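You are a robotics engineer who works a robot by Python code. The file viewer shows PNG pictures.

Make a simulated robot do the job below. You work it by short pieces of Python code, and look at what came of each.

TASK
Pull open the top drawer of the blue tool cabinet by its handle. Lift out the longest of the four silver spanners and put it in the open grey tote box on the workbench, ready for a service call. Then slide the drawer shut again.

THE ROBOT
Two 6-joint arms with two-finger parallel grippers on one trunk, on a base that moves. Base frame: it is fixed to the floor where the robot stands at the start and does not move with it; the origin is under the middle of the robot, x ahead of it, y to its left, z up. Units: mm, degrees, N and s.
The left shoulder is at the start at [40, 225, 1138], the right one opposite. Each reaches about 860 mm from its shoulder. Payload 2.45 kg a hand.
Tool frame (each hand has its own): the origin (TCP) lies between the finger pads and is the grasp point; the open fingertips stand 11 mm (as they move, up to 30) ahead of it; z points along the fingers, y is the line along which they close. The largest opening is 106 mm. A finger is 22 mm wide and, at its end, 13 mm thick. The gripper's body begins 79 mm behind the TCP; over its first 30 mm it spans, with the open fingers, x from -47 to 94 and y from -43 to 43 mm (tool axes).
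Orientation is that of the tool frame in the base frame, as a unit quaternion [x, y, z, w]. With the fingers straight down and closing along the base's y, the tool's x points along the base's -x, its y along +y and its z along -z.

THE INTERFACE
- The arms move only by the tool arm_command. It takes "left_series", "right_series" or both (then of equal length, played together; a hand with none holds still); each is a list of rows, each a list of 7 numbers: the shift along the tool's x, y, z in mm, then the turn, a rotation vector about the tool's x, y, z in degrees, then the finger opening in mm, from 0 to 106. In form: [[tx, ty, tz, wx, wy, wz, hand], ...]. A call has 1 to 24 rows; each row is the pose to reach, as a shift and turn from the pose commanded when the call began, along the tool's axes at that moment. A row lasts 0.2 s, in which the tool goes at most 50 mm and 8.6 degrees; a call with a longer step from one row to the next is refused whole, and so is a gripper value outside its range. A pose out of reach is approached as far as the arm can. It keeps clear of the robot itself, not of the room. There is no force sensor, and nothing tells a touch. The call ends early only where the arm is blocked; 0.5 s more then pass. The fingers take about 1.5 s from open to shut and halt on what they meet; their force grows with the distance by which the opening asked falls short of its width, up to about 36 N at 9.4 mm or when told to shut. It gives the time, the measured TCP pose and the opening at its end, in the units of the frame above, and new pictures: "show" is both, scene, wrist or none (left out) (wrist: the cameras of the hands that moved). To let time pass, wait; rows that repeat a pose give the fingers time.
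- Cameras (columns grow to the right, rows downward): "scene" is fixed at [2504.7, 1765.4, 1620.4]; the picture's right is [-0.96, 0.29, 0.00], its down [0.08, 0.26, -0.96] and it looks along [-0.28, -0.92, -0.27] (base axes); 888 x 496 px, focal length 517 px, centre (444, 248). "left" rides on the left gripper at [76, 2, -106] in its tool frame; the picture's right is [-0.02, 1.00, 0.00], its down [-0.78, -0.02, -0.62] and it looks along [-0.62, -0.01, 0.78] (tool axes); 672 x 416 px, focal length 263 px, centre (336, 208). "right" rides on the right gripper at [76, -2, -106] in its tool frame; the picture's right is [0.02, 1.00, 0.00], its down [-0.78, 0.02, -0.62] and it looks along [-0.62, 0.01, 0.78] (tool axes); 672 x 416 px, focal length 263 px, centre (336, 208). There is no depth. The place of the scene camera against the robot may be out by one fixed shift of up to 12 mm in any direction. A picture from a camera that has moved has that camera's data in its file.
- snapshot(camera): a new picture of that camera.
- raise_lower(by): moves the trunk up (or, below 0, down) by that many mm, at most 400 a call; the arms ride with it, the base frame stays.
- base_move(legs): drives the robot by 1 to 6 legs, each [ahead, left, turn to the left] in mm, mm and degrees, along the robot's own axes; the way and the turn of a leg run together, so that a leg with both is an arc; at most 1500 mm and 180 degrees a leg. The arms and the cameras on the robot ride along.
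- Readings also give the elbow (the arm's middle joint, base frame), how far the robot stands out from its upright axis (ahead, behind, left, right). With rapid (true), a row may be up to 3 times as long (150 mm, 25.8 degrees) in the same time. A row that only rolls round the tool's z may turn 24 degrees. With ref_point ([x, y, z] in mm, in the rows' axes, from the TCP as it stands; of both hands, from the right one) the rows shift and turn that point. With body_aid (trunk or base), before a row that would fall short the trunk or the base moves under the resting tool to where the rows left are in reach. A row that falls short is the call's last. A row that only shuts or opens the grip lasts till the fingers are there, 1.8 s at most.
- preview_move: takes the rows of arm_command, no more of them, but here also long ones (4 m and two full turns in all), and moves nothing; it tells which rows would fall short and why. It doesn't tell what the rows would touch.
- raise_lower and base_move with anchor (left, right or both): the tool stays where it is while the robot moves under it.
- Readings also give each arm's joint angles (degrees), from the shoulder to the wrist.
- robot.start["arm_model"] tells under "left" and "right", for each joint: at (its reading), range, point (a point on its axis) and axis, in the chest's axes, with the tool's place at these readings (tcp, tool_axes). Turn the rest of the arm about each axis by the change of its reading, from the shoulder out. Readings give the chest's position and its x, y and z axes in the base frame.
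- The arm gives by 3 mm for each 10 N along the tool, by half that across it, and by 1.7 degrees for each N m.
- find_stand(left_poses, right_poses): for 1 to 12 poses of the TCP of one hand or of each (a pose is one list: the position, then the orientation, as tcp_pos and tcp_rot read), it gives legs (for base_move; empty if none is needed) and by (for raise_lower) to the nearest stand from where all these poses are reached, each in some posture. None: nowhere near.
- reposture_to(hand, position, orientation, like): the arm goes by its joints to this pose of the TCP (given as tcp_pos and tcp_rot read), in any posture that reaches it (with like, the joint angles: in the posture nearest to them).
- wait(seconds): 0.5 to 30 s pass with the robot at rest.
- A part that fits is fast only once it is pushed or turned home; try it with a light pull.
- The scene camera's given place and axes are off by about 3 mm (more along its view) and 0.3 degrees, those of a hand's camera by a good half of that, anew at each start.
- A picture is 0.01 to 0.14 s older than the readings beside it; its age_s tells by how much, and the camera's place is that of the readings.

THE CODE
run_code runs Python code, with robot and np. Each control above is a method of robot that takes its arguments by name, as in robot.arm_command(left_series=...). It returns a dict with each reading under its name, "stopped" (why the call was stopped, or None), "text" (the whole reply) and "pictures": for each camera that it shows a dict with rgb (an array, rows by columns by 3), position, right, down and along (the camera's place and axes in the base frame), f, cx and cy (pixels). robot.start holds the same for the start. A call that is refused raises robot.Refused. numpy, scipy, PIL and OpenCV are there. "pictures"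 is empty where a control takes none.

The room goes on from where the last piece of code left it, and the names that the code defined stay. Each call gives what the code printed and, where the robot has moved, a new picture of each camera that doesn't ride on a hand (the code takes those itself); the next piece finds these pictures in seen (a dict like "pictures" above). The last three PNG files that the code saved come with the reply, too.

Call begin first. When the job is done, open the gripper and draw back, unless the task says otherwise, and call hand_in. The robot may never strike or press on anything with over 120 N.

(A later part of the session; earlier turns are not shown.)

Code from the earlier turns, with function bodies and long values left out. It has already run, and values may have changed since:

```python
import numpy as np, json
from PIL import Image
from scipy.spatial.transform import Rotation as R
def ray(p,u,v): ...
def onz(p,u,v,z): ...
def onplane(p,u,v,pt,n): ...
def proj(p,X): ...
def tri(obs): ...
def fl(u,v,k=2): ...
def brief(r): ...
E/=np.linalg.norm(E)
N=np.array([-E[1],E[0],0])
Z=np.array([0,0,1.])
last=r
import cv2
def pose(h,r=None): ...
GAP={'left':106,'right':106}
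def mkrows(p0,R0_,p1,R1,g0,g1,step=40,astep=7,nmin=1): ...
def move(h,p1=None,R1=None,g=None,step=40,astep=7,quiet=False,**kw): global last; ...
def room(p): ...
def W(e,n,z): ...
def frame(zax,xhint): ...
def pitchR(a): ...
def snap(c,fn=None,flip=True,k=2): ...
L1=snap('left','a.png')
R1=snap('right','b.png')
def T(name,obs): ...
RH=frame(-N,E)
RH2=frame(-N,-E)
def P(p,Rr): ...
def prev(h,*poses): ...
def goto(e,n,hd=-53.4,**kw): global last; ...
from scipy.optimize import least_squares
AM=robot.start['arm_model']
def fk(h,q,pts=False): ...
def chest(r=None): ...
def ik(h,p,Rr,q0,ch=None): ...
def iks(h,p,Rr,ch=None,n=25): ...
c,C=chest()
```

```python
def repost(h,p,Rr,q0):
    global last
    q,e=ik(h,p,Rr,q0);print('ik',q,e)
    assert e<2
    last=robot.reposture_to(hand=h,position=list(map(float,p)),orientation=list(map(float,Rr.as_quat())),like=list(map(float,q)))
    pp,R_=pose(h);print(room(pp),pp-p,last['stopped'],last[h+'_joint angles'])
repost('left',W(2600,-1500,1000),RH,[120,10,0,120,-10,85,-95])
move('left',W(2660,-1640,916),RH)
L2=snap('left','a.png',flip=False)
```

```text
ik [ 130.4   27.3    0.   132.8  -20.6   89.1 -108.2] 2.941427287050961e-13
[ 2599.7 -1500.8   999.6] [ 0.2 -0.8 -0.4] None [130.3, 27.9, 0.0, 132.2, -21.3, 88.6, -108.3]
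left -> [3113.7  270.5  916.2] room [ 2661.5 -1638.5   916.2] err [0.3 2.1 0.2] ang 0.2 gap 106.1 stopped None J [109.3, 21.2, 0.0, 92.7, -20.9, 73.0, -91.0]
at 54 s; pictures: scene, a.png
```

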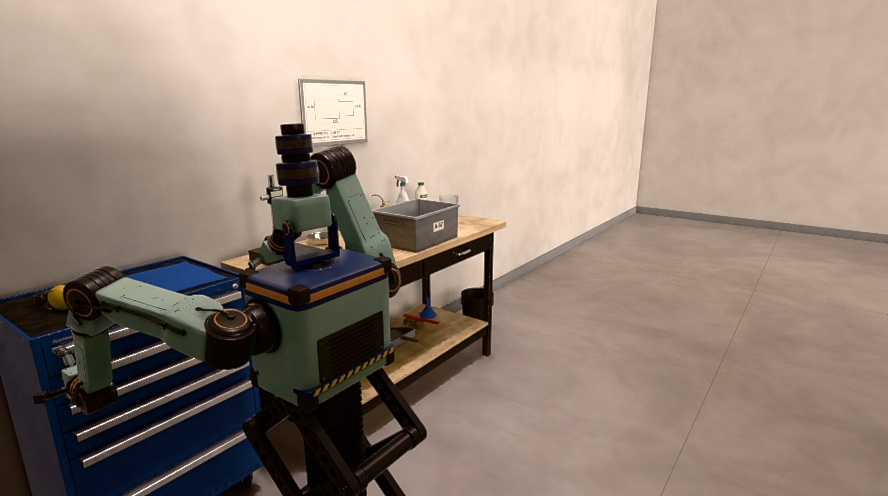

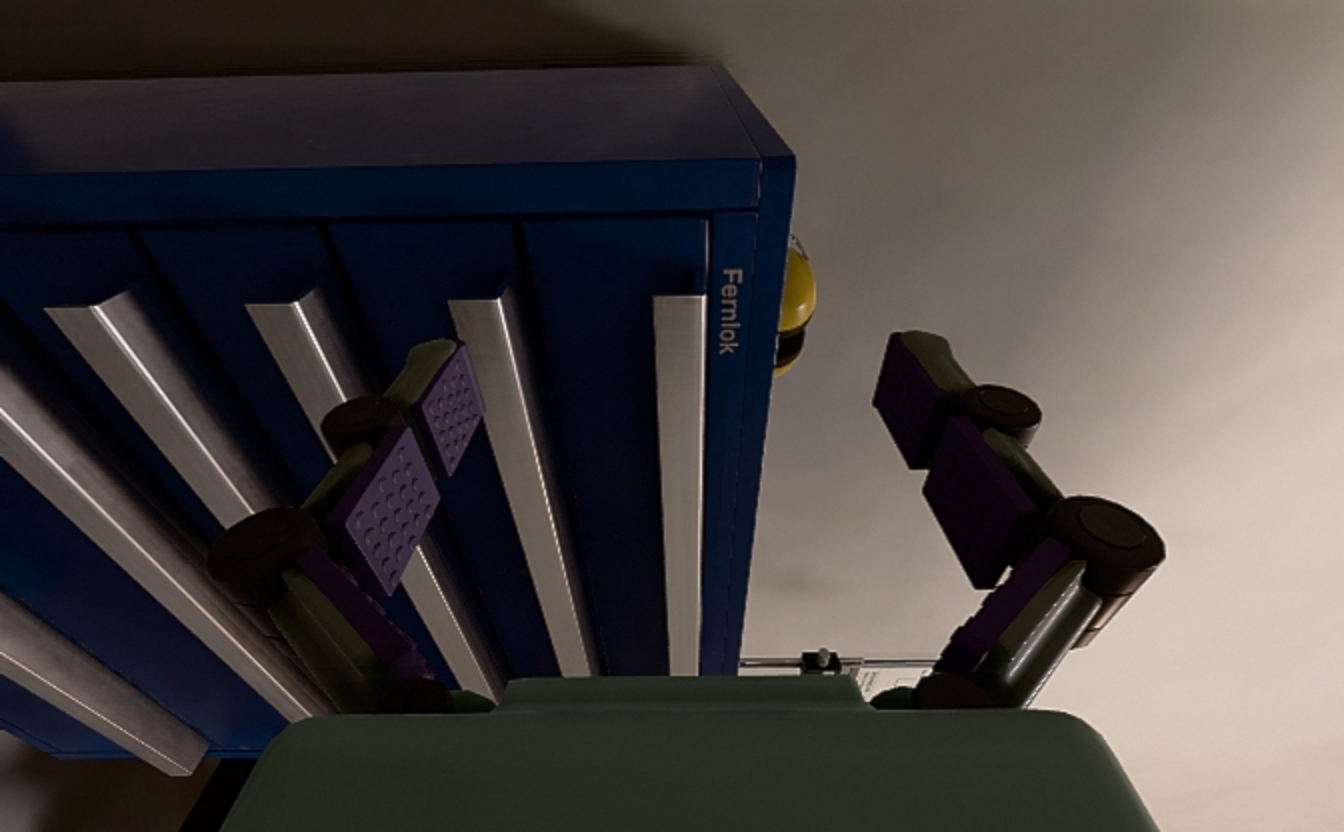

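```python
def crop(p,box,fn,k=5,gam=0.6,grid=True):
    a=(255*(p['rgb']/255.)**gam).astype(np.uint8)[box[1]:box[3],box[0]:box[2]]
    a=cv2.resize(a,None,fx=k,fy=k,interpolation=cv2.INTER_CUBIC).copy()
    if grid:
        for u in range((box[0]//20+1)*20,box[2],20):
            x=int((u-box[0]+.5)*k);cv2.line(a,(x,0),(x,8),(255,255,0),1);cv2.putText(a,str(u),(x-14,22),0,.45,(255,255,0),1)
        for v in range((box[1]//20+1)*20,box[3],20):
            y=int((v-box[1]+.5)*k);cv2.line(a,(0,y),(8,y),(255,255,0),1);cv2.putText(a,str(v),(10,y+4),0,.45,(255,255,0),1)
    Image.fromarray(a).save(fn)
def cp(box,k,x,y): return (box[0]+(x+.5)/k-.5,box[1]+(y+.5)/k-.5)
crop(L2,(180,60,420,220),'a.png')
move('left',W(2700,-1715,916),RH)
L3=snap('left');crop(L3,(100,40,460,300),'b.png',k=4)
```

```text
left -> [3190.6  231.2  915.2] room [ 2699.8 -1715.9   915.2] err [ 0.4 -0.9 -0.8] ang 0.2 gap 106.1 stopped None J [101.1, 20.1, 0.0, 68.6, -23.3, 58.8, -81.6]
at 56 s; pictures: scene, a.png, b.png
```

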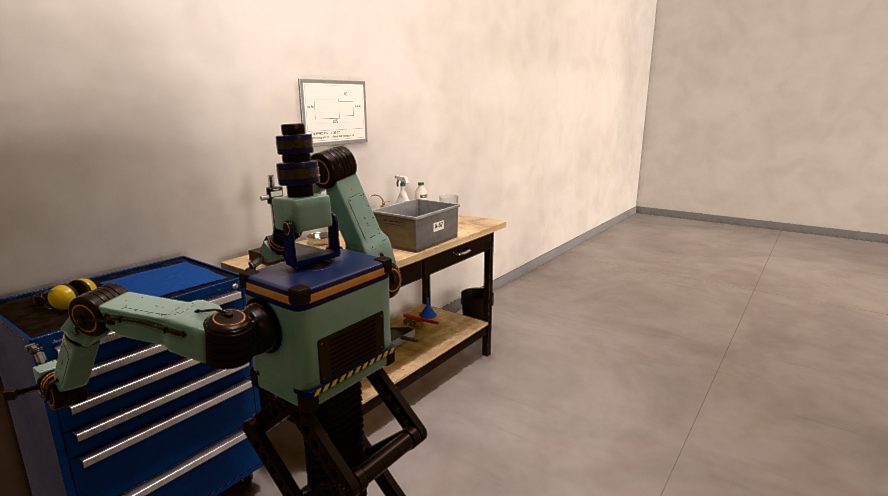

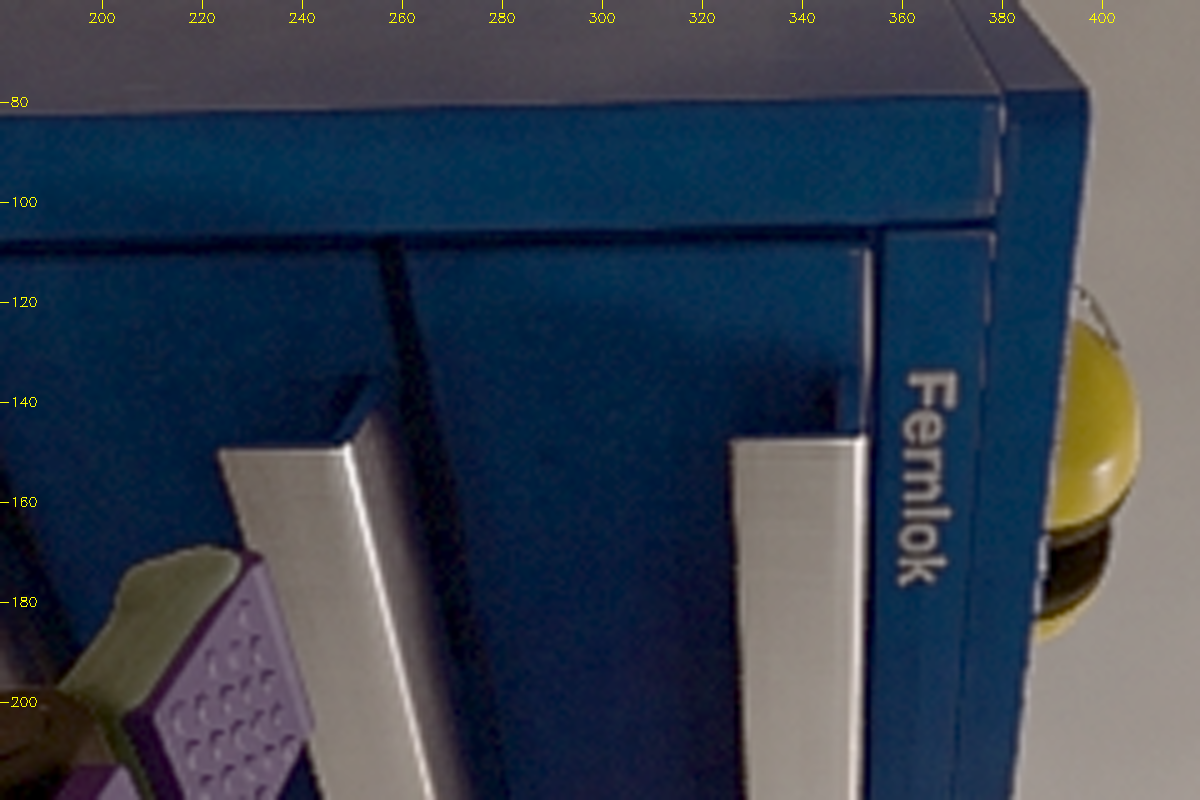

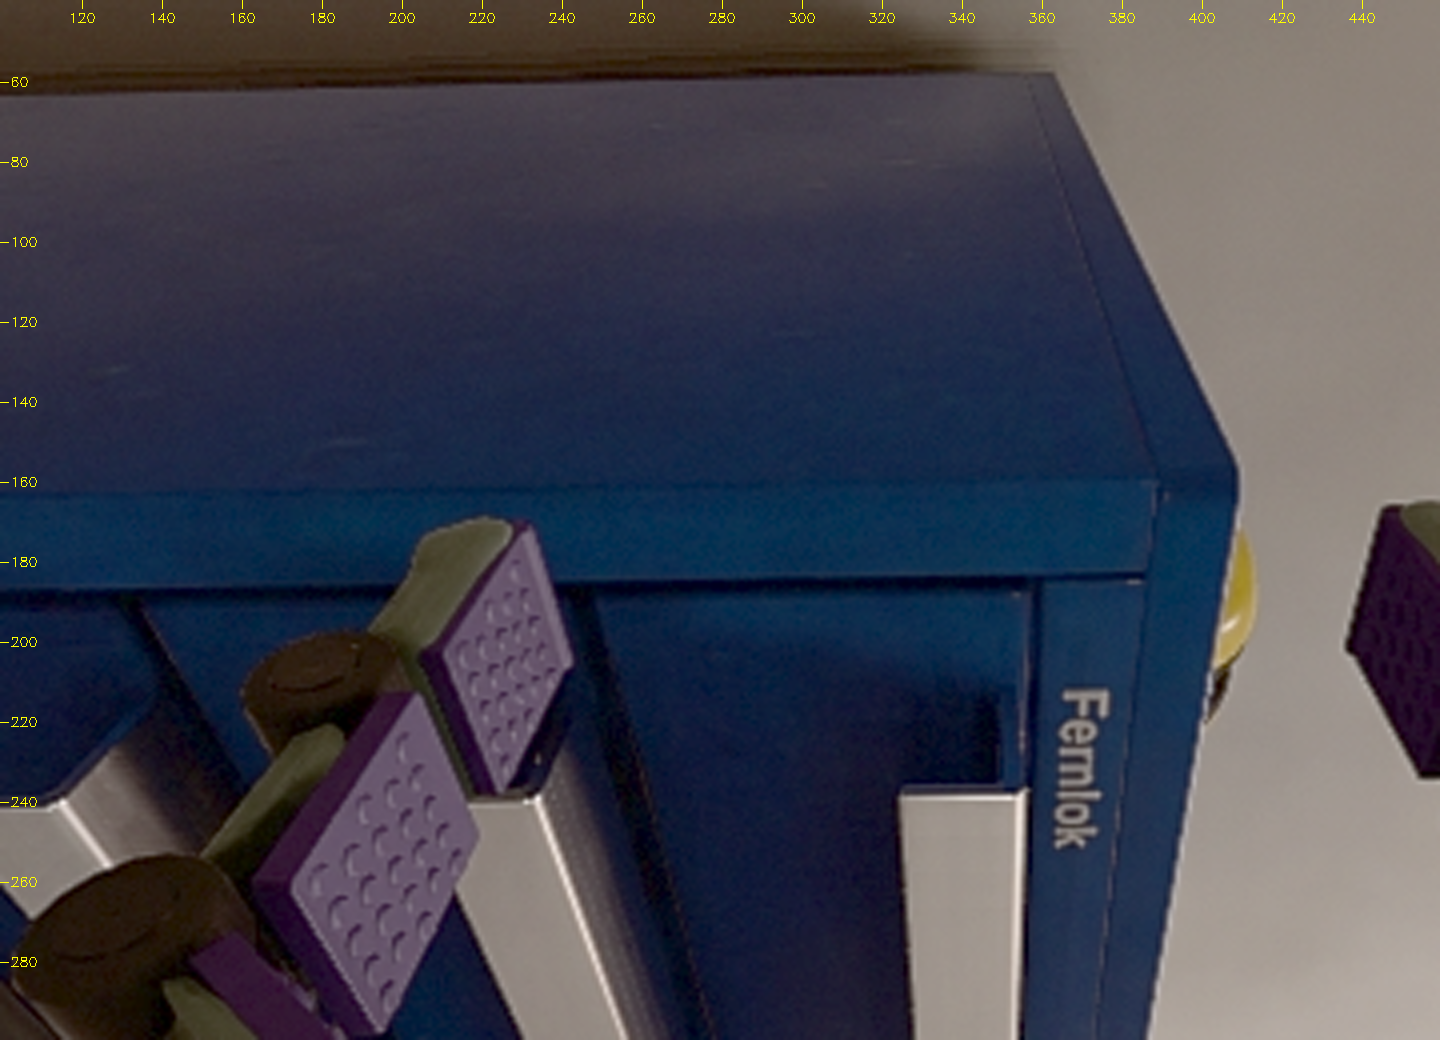

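```python
b2=(180,60,420,220);b3=(100,40,460,300)
hb=T('lip bot',[(L2,*cp(b2,5,730,439)),(L3,*cp(b3,4,899,794)),(L1,*fl(564,500))])
ht=T('lip top',[(L2,*cp(b2,5,866,436)),(L3,*cp(b3,4,1027,791)),(L1,*fl(563,477))])
T('drawer corner top',[(L2,*cp(b2,5,870,247)),(L3,*cp(b3,4,1030,592))])
T('plate root',[(L2,*cp(b2,5,837,371)),(L3,*cp(b3,4,999,688))])
T('cab corner',[(L2,*cp(b2,5,1088,90)),(L3,*cp(b3,4,1238,467)),(L1,*fl(525,435))])
T('F',[(L2,*cp(b2,5,954,372)),(L3,*cp(b3,4,1108,689))])
T('back corner',[(L2,(723-.5)/2,(64-.5)/2),(L3,*cp(b3,4,1054,72))])
# front direction from L1 alone, assuming a level lip
print(room(onz(L1,*fl(580,784),535)),room(onz(L1,*fl(1044,775),535)))
print(room(onz(R1,*fl(271,779),535)),room(onz(R1,*fl(736,790),535)))
T('h1 R bot',[(L1,*fl(1088,492)),(R1,*fl(747,505))]);T('h1 L bot',[(L1,*fl(564,500)),(R1,*fl(224,497))])
```

```text
lip bot room [ 2634.1 -1751.1   905. ] res [array([ 0.3, -0.5]), array([0.2, 0.2]), array([-0.1, -0.2])]
lip top room [ 2633.7 -1752.4   929.9] res [array([ 0.8, -0.7]), array([ 0.9, -0.3]), array([-0.3, -0.7])]
drawer corner top room [ 2655.4 -1787.3   931.1] res [array([ 0., -0.]), array([-0.,  0.])]
plate root room [ 2631.5 -1785.9   925. ] res [array([ 0.1, -0. ]), array([-0.1,  0. ])]
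cab corner room [ 2681.9 -1789.    969.8] res [array([ 0.3, -0.3]), array([ 0.3, -0.1]), array([-0.2, -0.2])]
F room [ 2630.8 -1785.9   948.5] res [array([ 0.1, -0. ]), array([-0.1,  0. ])]
back corner room [ 2682.3 -2217.1   967.9] res [array([-0.1, -0. ]), array([0.1, 0. ])]
[ 2634.5 -1751.3   535. ] [ 2058.  -1748.6   535. ]
[ 2624.8 -1741.4   535. ] [ 2050.2 -1742.3   535. ]
h1 R bot room [ 2050.1 -1756.3   900.4] res [array([-0.1, -0.8]), array([0. , 0.8])]
h1 L bot room [ 2634.9 -1752.8   901.6] res [array([ 0. , -1.4]), array([-0.2,  1.4])]
at 56 s; pictures: none, as the robot has not moved
```

```python
move('left',W(2560,-1650,917),RH)
goto(2100,-975)
move('left',W(2345,-1660,917.5),RH,g=25)
last=robot.arm_command(left_series=[[0,0,0,0,0,0,25]]*3);print(last['left_finger_gap'])
L4=snap('left');crop(L4,(200,80,480,340),'a.png',k=4)
```

```text
left -> [3036.9  203.1  916. ] room [ 2559.6 -1646.9   916. ] err [-2.1  2.3 -1. ] ang 0.3 gap 106.1 stopped None J [109.0, 3.8, 0.0, 95.1, -4.0, 76.0, -90.5]
leg [   1.5 -208.8   -0.1] -> base room [2103.7 -965.6    0. ] -53.0 None
left -> [2873.8   65.7  915.9] room [ 2346.8 -1660.    915.9] err [ 1.4  1.1 -1.6] ang 0.6 gap 25.3 stopped None J [108.3, 3.1, 0.0, 92.4, -3.1, 74.1, -89.7]
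25.3
at 64 s; pictures: scene, a.png
```

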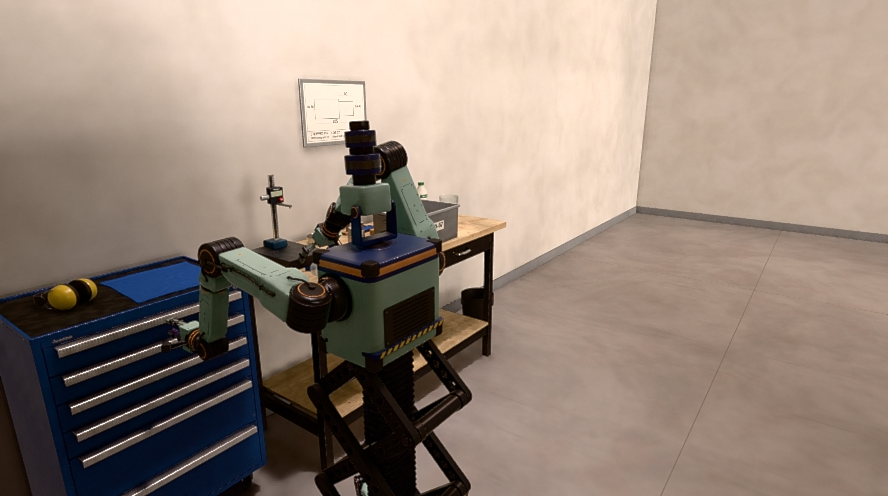

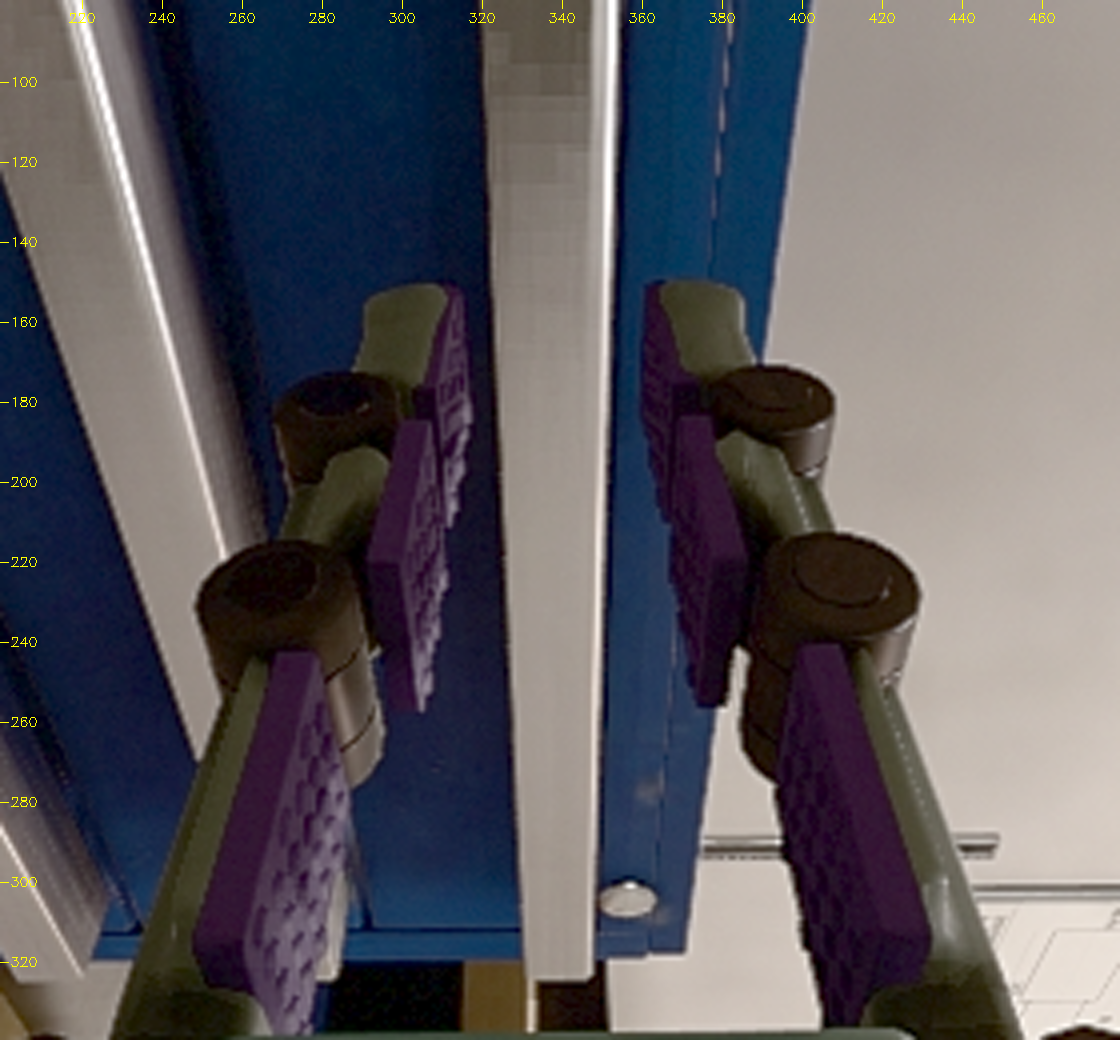

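```python
def intool(h,p,u,v,x,r=None):
    pp,Rr=pose(h,r);X=onplane(p,u,v,pp+Rr.apply([x,0,0]),Rr.apply([1,0,0]));return Rr.inv().apply(X-pp)
b=(200,80,480,340)
for nm,xy,x in (('tipL near',(460,288),10),('tipR near',(648,285),10),('tipL far',(472,415),-10),('tipR far',(642,415),-10),('pad base near L',(440,392),10),('pad base near R',(672,385),10),('pad2 top',(430,422),11),('pad2 base',(412,562),11),('outer tip',(365,305),10)):
    print(nm,intool('left',L4,*cp(b,4,*xy),x))
print('open');
pp,Rr=pose('left')
for xy in ((487,100),(618,100),(523,978),(595,978)):
    print(room(onplane(L4,*cp(b,4,*xy),W(0,-1751.5,0),N)))
```

```text
tipL near [ 10.  -11.6  27. ]
tipR near [10.  14.6 26.7]
tipL far [-10.  -11.2  25.3]
tipR far [-10.   14.3  24.4]
pad base near L [ 10.  -12.2  -0.4]
pad base near R [10.  15.4  0.2]
pad2 top [ 11.  -12.7  -8.3]
pad2 base [ 11.  -12.3 -32.3]
outer tip [ 10.  -24.3  22.4]
open
[ 2362.3 -1751.5   905.6]
[ 2362.  -1751.5   929.7]
[ 2045.6 -1751.5   903.9]
[ 2045.3 -1751.5   930.6]
at 64 s; pictures: none, as the robot has not moved
```

```python
move('left',W(2343,-1700,917.5),RH,g=50)
move('left',W(2343,-1746,917.5),RH,step=15)
move('left',W(2343,-1746,917.5),RH,step=15)
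L5=snap('left');crop(L5,(200,80,480,340),'a.png',k=4)
```

```text
left -> [2895.1   32.9  917.8] room [ 2344.3 -1699.    917.8] err [0.5 1.6 0.3] ang 0.3 gap 50.4 stopped None J [105.5, 2.3, 0.0, 82.3, -2.4, 66.7, -90.1]
left -> [2924.3   -7.   917.8] room [ 2344.  -1748.5   917.8] err [ 2.3 -1.4  0.3] ang 0.5 gap 50.4 stopped None J [99.9, 2.0, 0.0, 67.1, -3.0, 57.4, -88.7]
left -> [2920.8   -4.6  917.4] room [ 2342.6 -1744.5   917.4] err [-1.2  1.  -0.1] ang 0.5 gap 50.4 stopped None J [100.3, 1.7, 0.0, 68.1, -2.0, 57.7, -89.6]
at 68 s; pictures: scene, a.png
```

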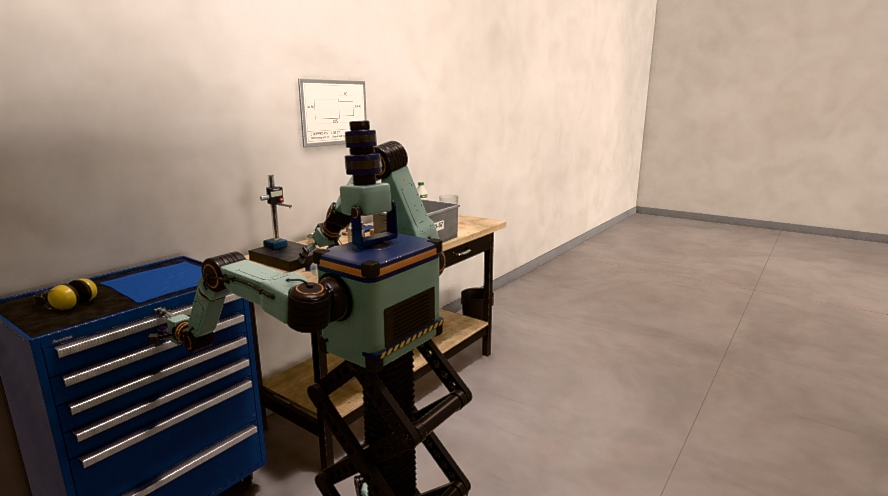

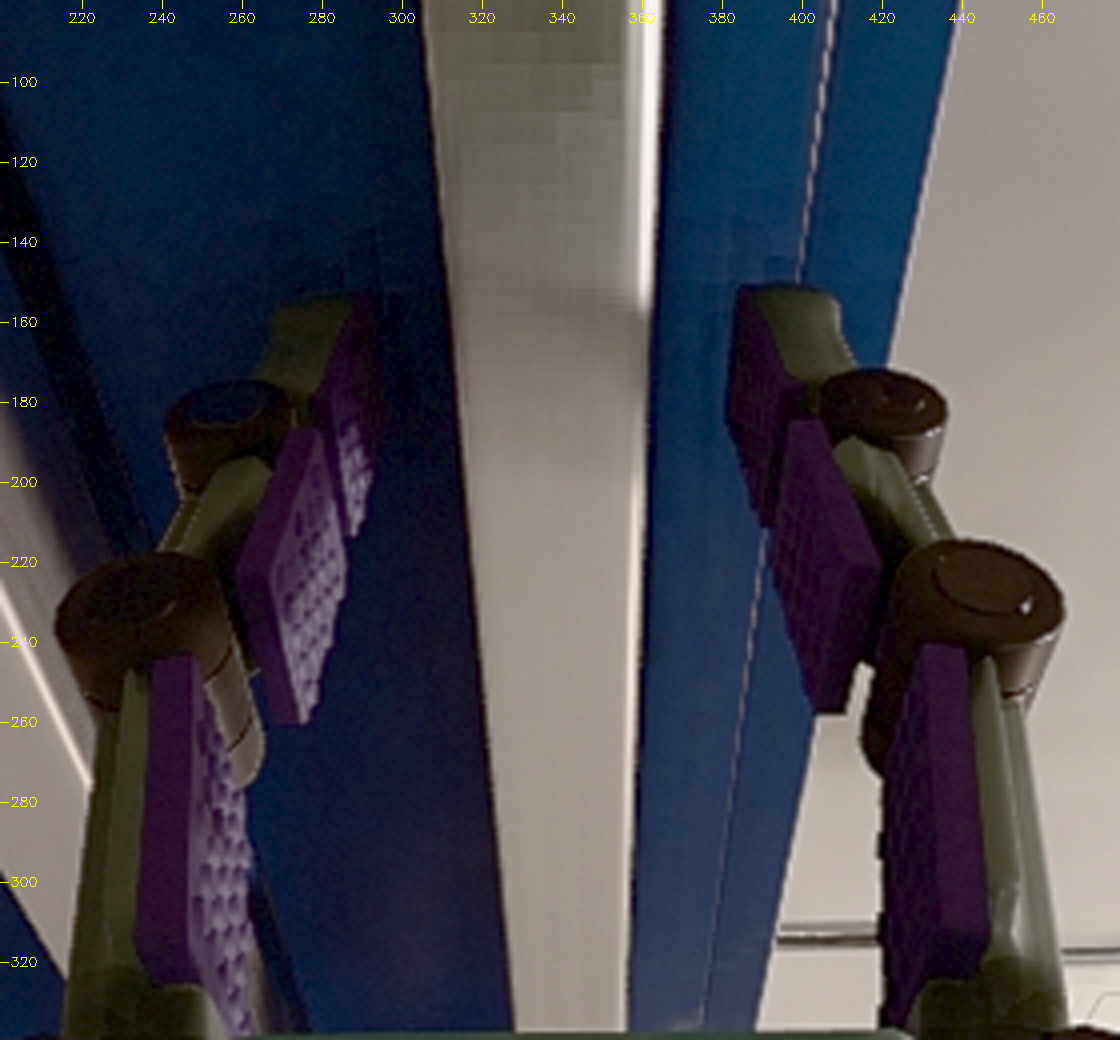

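```python
def rel(h,rows,**kw):
    global last
    last=robot.arm_command(**{h+'_series':[list(map(float,x)) for x in rows]},**kw);GAP[h]=rows[-1][6]
    p,Rr=pose(h);print(h,'room',room(p),'gap',last[h+'_finger_gap'],'stopped',last['stopped'],'J',last[h+'_joint angles']);return last
rel('left',[[0,0,2,0,0,0,50]])
rel('left',[[0,0,0,0,0,0,0]]*3)
L6=snap('left');crop(L6,(200,80,480,340),'a.png',k=4)
rel('left',[[0,0,-5*i,0,0,0,0] for i in range(1,7)])
L7=snap('left');crop(L7,(200,80,480,340),'b.png',k=4)
```

```text
left room [ 2343.2 -1747.4   916.3] gap 50.4 stopped None J [100.1, 1.7, 0.0, 67.5, -2.0, 57.3, -89.6]
left room [ 2343.3 -1747.6   916. ] gap 23.4 stopped None J [99.6, 1.7, 0.0, 67.0, -2.0, 58.0, -89.3]
left room [ 2343.9 -1719.3   916.4] gap 23.4 stopped None J [103.0, 1.8, 0.0, 76.3, -2.1, 64.0, -89.5]
at 72 s; pictures: scene, a.png, b.png
```

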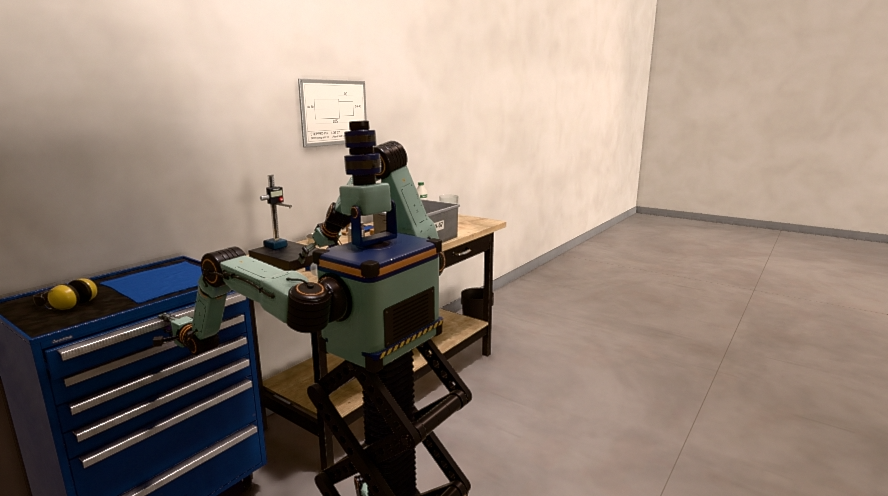

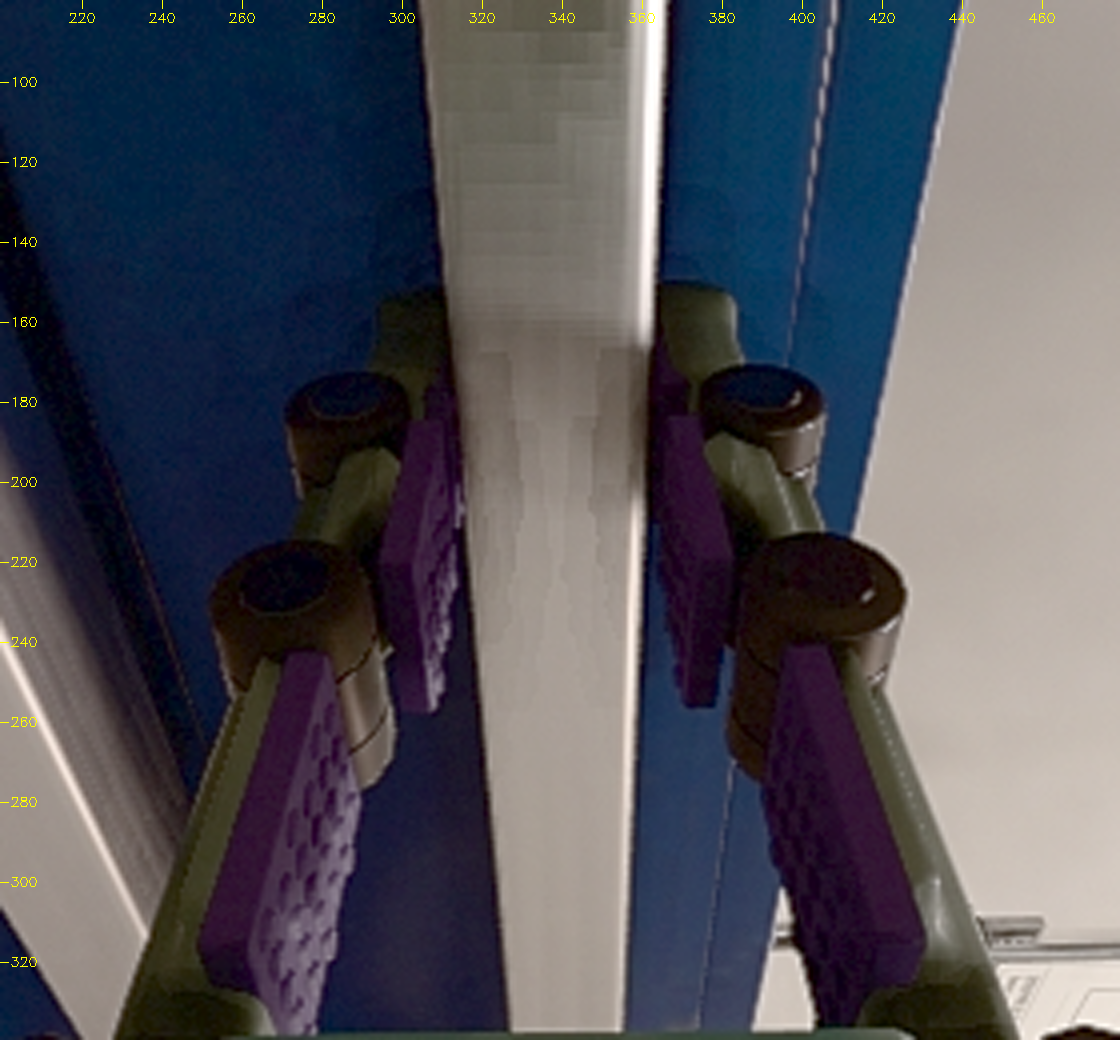

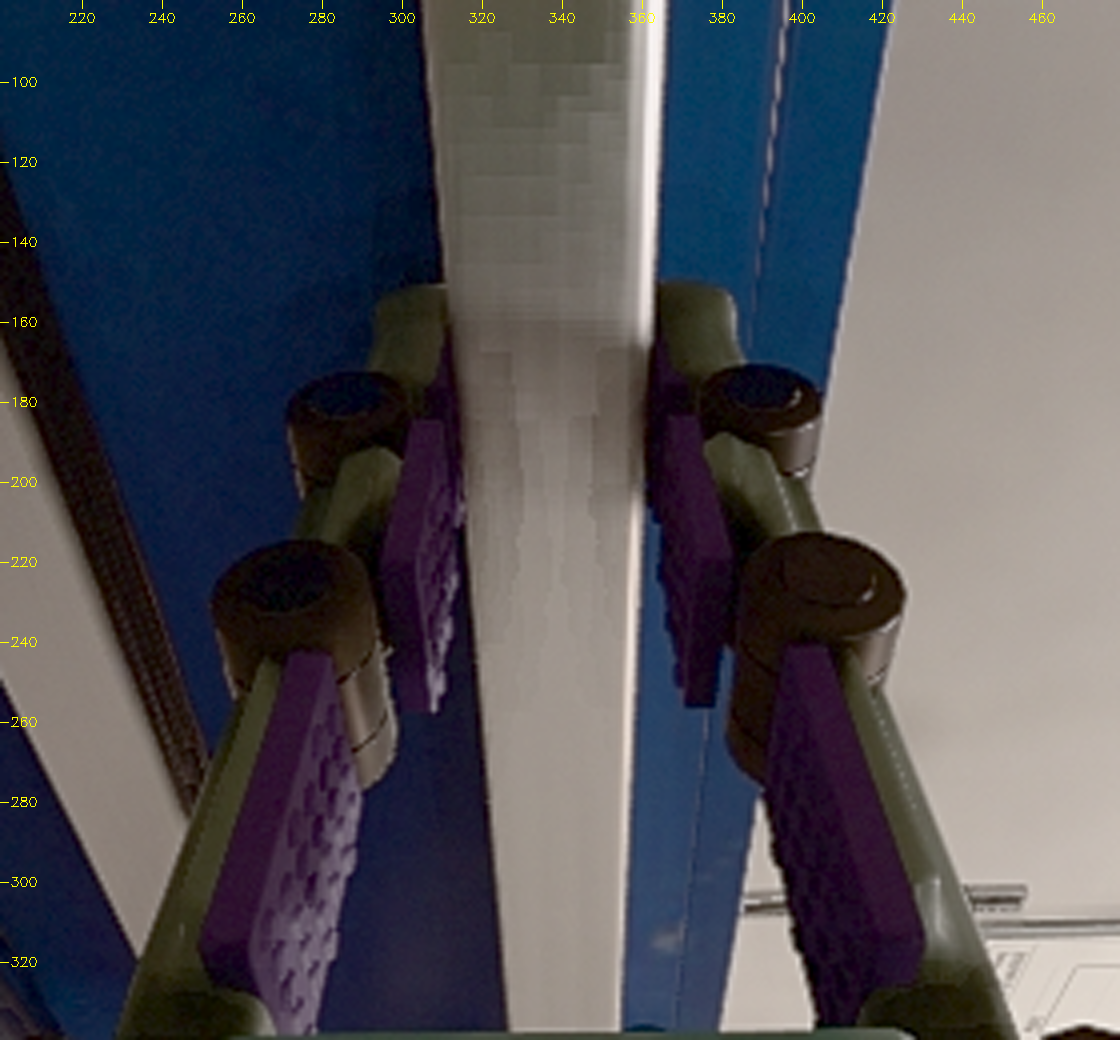

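```python
rel('left',[[0,0,-10*i,0,0,0,0] for i in range(1,12)])
rel('left',[[0,0,-10*i,0,0,0,0] for i in range(1,12)])
L8=snap('left','a.png',flip=False)
S=snap('scene');crop(S,(0,220,330,450),'b.png',k=4)
```

```text
left room [ 2343.6 -1607.4   916.4] gap 23.4 stopped None J [110.4, 2.8, 0.0, 104.0, -2.7, 84.4, -90.7]
left room [ 2343.5 -1499.2   916.4] gap 22.8 stopped None J [111.0, 4.4, 0.0, 124.2, -4.1, 104.2, -92.6]
at 77 s; pictures: scene, a.png, b.png
```

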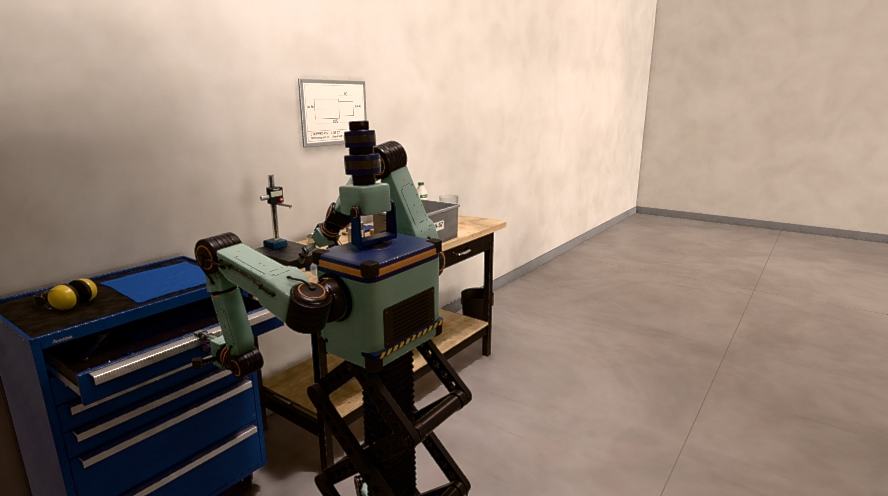

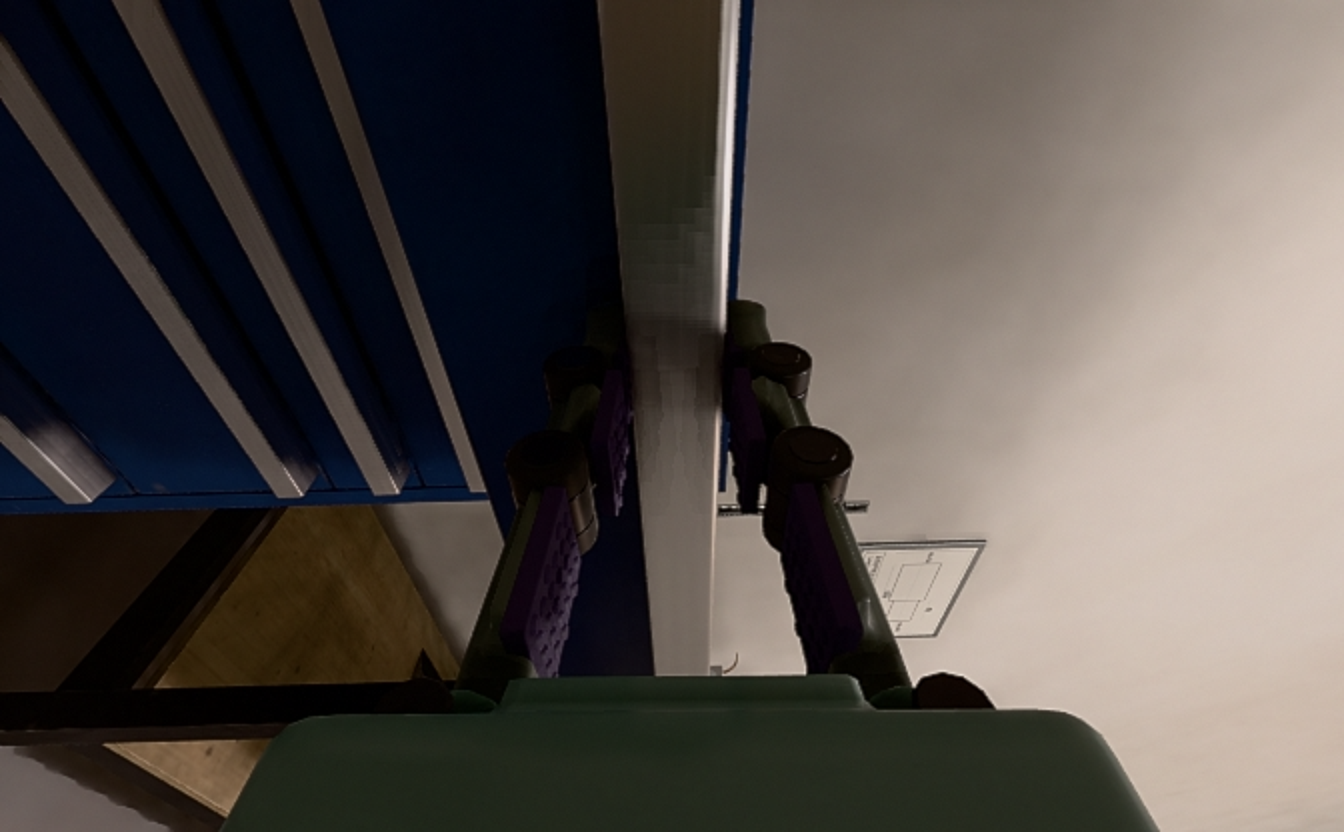

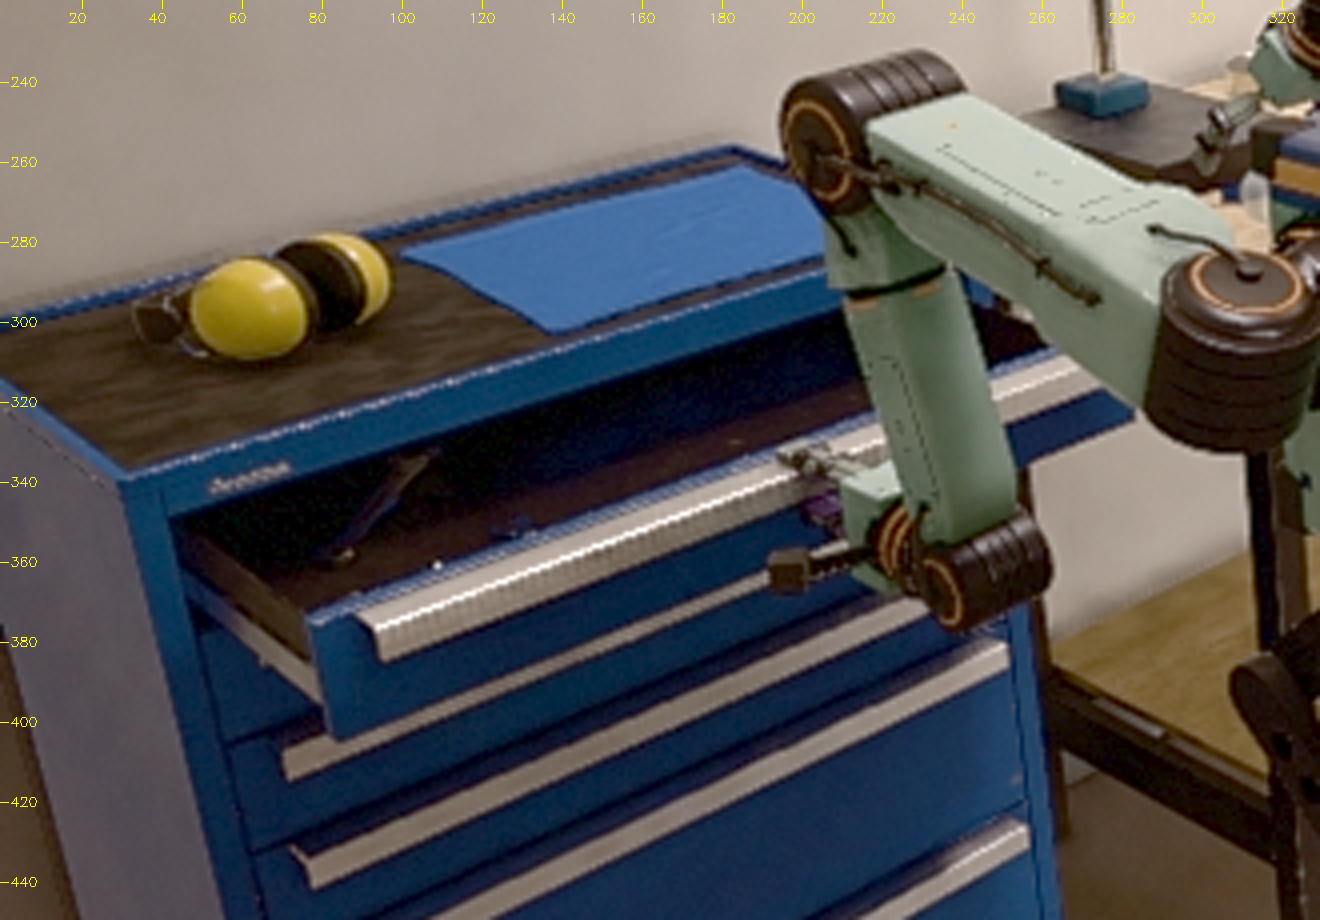

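```python
print(room(pose('right')[0]),last['right_joint angles'])
Rv=frame(-Z,-E)
for tgt in (W(2020,-1560,1150),W(2080,-1580,1130),W(2000,-1500,1180)):
    print(room(tgt),iks('right',tgt,Rv))
move('right',W(1930,-1500,1160),pitchR(0))
prev('right',(W(2040,-1570,1130),Rv))
```

```text
[ 1908.5 -1488.1  1080.5] [168.3, -10.1, 0.0, 123.4, 50.3, -7.2, -41.1]
[ 2020. -1560.  1150.] [array([136.8, -14.4,   0. ,  47.6,  10.5, -88.3, -80.2])]
[ 2080. -1580.  1130.] [array([123.7, -18.7,   0. ,  25.9,  10.4, -96.2, -73. ])]
[ 2000. -1500.  1180.] [array([152.1, -14.6,   0. ,  67.7,  13.1, -83.8, -84.4])]
right -> [2443.4  -56.8 1159.6] room [ 1928.2 -1501.9  1159.6] err [-0.4 -2.6 -0.4] ang 0.2 gap 106.1 stopped None J [152.4, -6.1, 0.0, 73.9, 5.8, -78.5, 1.7]
every row is in reach
at 80 s; pictures: scene
```

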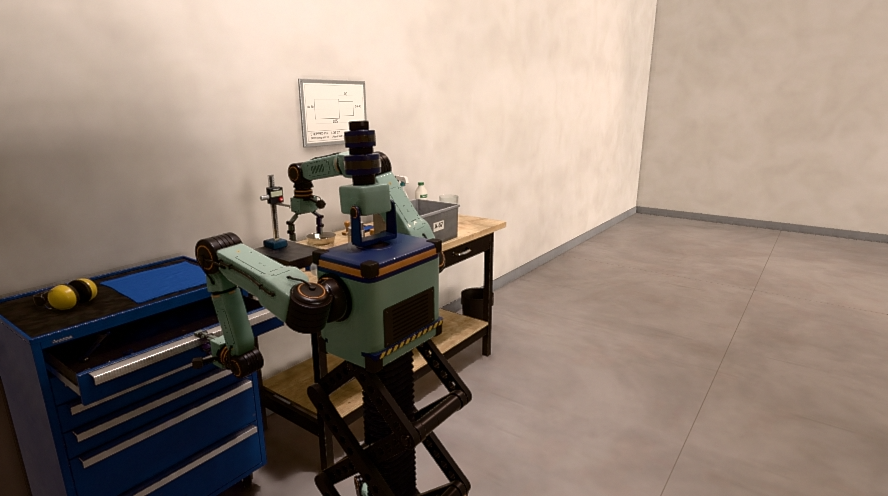

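```python
Rv=frame(-Z+0.1*E,-E+0.45*N)
move('right',W(2090,-1570,1120),Rv)
R2=snap('right')
def show(p,fn,gam=0.55,flip=True,k=2):
    a=(255*(p['rgb']/255.)**gam).astype(np.uint8)
    if flip:a=a[::-1,::-1]
    Image.fromarray(a).resize((a.shape[1]*k,a.shape[0]*k),Image.BICUBIC).save(fn)
show(R2,'a.png')
```

```text
right -> [2536.3  -32.5 1137.1] room [ 2017.3 -1537.7  1137.1] err [-77.7 -17.4  17.1] ang 29.6 gap 106.1 stopped None J [143.4, -14.6, 0.0, 61.6, 14.8, -80.0, -29.6]
at 81 s; pictures: scene, a.png
```

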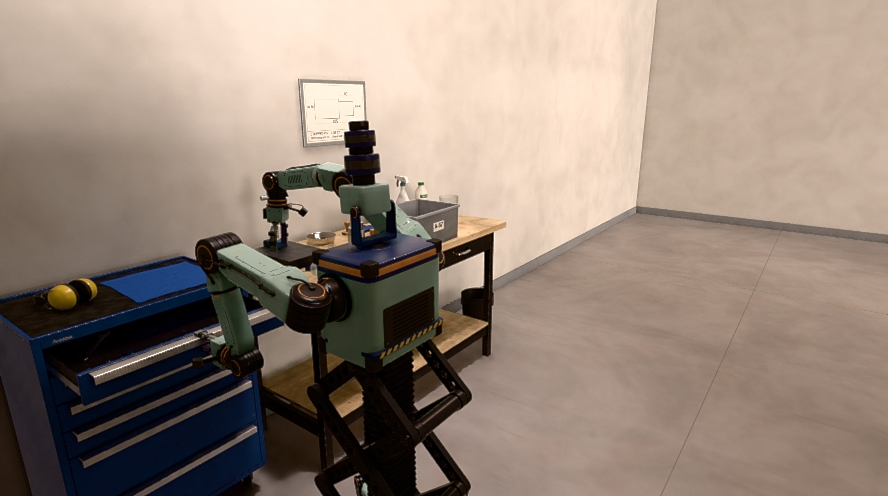

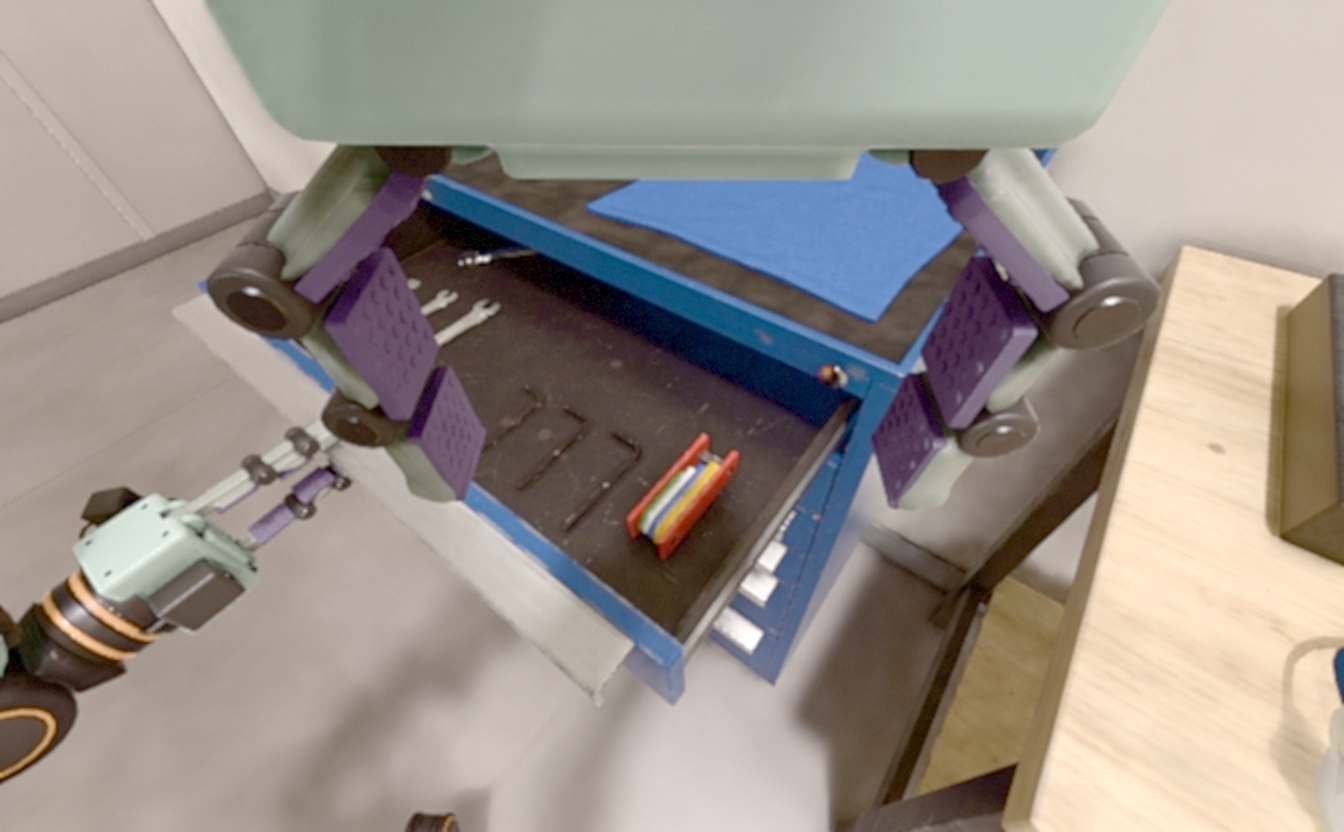

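```python
print(last['text'][:600])
rel('left',[[0,0,-5*i,0,0,0,0] for i in range(1,9)])
print(last['text'][:300])
R3=snap('right');show(R3,'a.png')
```

```text
clock: 81.2
left_tcp_pos: [2775.1, 193.0, 916.4]
left_tcp_rot: [0.665, 0.223, 0.226, 0.676]
left_finger_gap: 22.8
left_joint angles: [110.9, 4.2, 0.0, 124.2, -3.7, 104.3, -92.4]
left_elbow: [2677.3, 342.5, 1224.6]
right_tcp_pos: [2536.3, -32.5, 1137.1]
right_tcp_rot: [0.15, 0.988, 0.014, 0.023]
right_finger_gap: 106.1
right_joint angles: [143.4, -14.6, 0.0, 61.6, 14.8, -80.0, -29.6]
right_elbow: [2303.3, 187.8, 1375.4]
right hand out of reach, approached as far as the arm can: row 6 (row 6: the arm would meet the robot's body; short by 9.0 mm and 3.0 degrees)
right joints allow a turn about th
left room [ 2343.5 -1458.9   916.5] gap 22.8 stopped None J [109.3, 4.9, 0.0, 130.5, -4.6, 112.1, -93.4]
clock: 83.2
left_tcp_pos: [2751.3, 225.2, 916.5]
left_tcp_rot: [0.664, 0.223, 0.226, 0.677]
left_finger_gap: 22.8
left_joint angles: [109.3, 4.9, 0.0, 130.5, -4.6, 112.1, -93.4]
left_elbow: [2680.8, 341.8, 1217.3]
right_tcp_pos: [2537.5, -31.9, 1138.3]
right_tcp_rot: [0.152, 0.988, 0.014, 0.023]
rig
at 83 s; pictures: scene, a.png
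```

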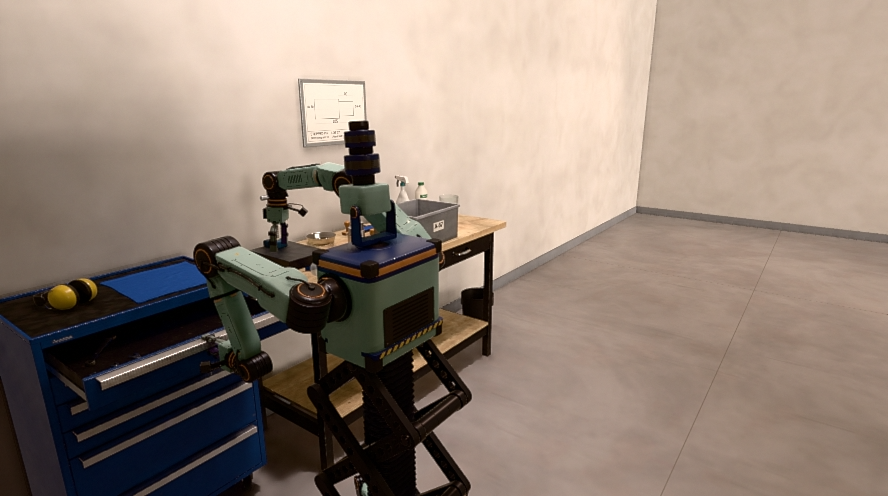

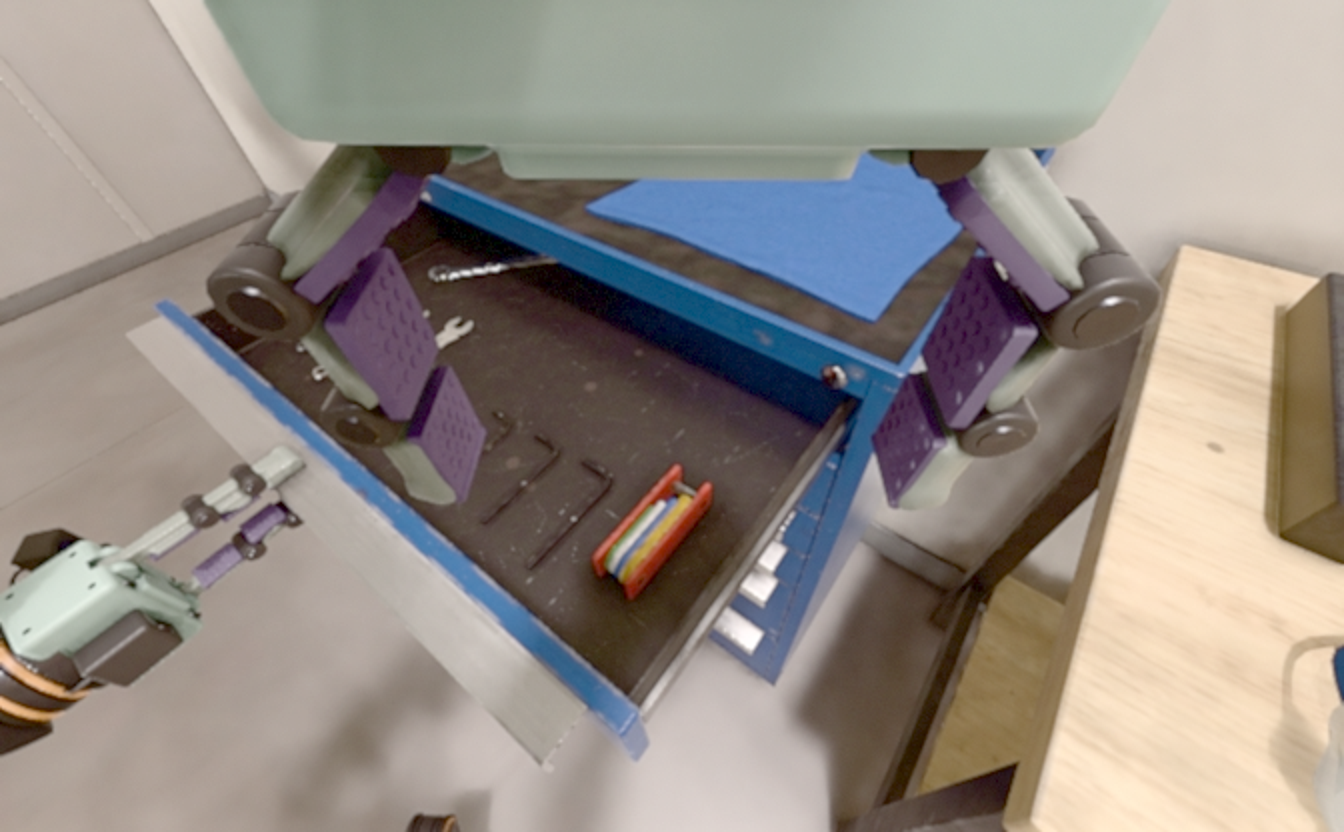

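```python
rel('left',[[0,0,0,0,0,0,55]]*2)
goto(2104,-835,hd=last['robot x, y, heading'][2])
move('right',W(1875,-1340,1160),pitchR(0))
print(room(pose('left')[0]))
move('left',W(2350,-1345,1020),RH)
R4=snap('right');show(R4,'a.png')
```

```text
left room [ 2340.8 -1457.8   916.1] gap 54.3 stopped None J [110.1, 4.2, 0.0, 131.2, -3.9, 110.9, -93.1]
leg [-130.5    1.5    0. ] -> base room [2103.9 -837.     0. ] -53.3 None
right -> [2303.4   43.1 1162.1] room [ 1875.3 -1338.2  1162.1] err [-0.8  1.6  2.1] ang 0.3 gap 106.1 stopped None J [158.3, 0.8, 0.0, 82.9, -0.6, -75.5, -0.2]
[ 2341.8 -1323.7   916.3]
left -> [2690.1  321.1 1021.1] room [ 2351.5 -1345.4  1021.1] err [1.5 0.5 1.1] ang 0.4 gap 54.3 stopped None J [133.4, 12.1, 0.0, 139.5, -9.0, 95.2, -99.5]
at 91 s; pictures: scene, a.png
```

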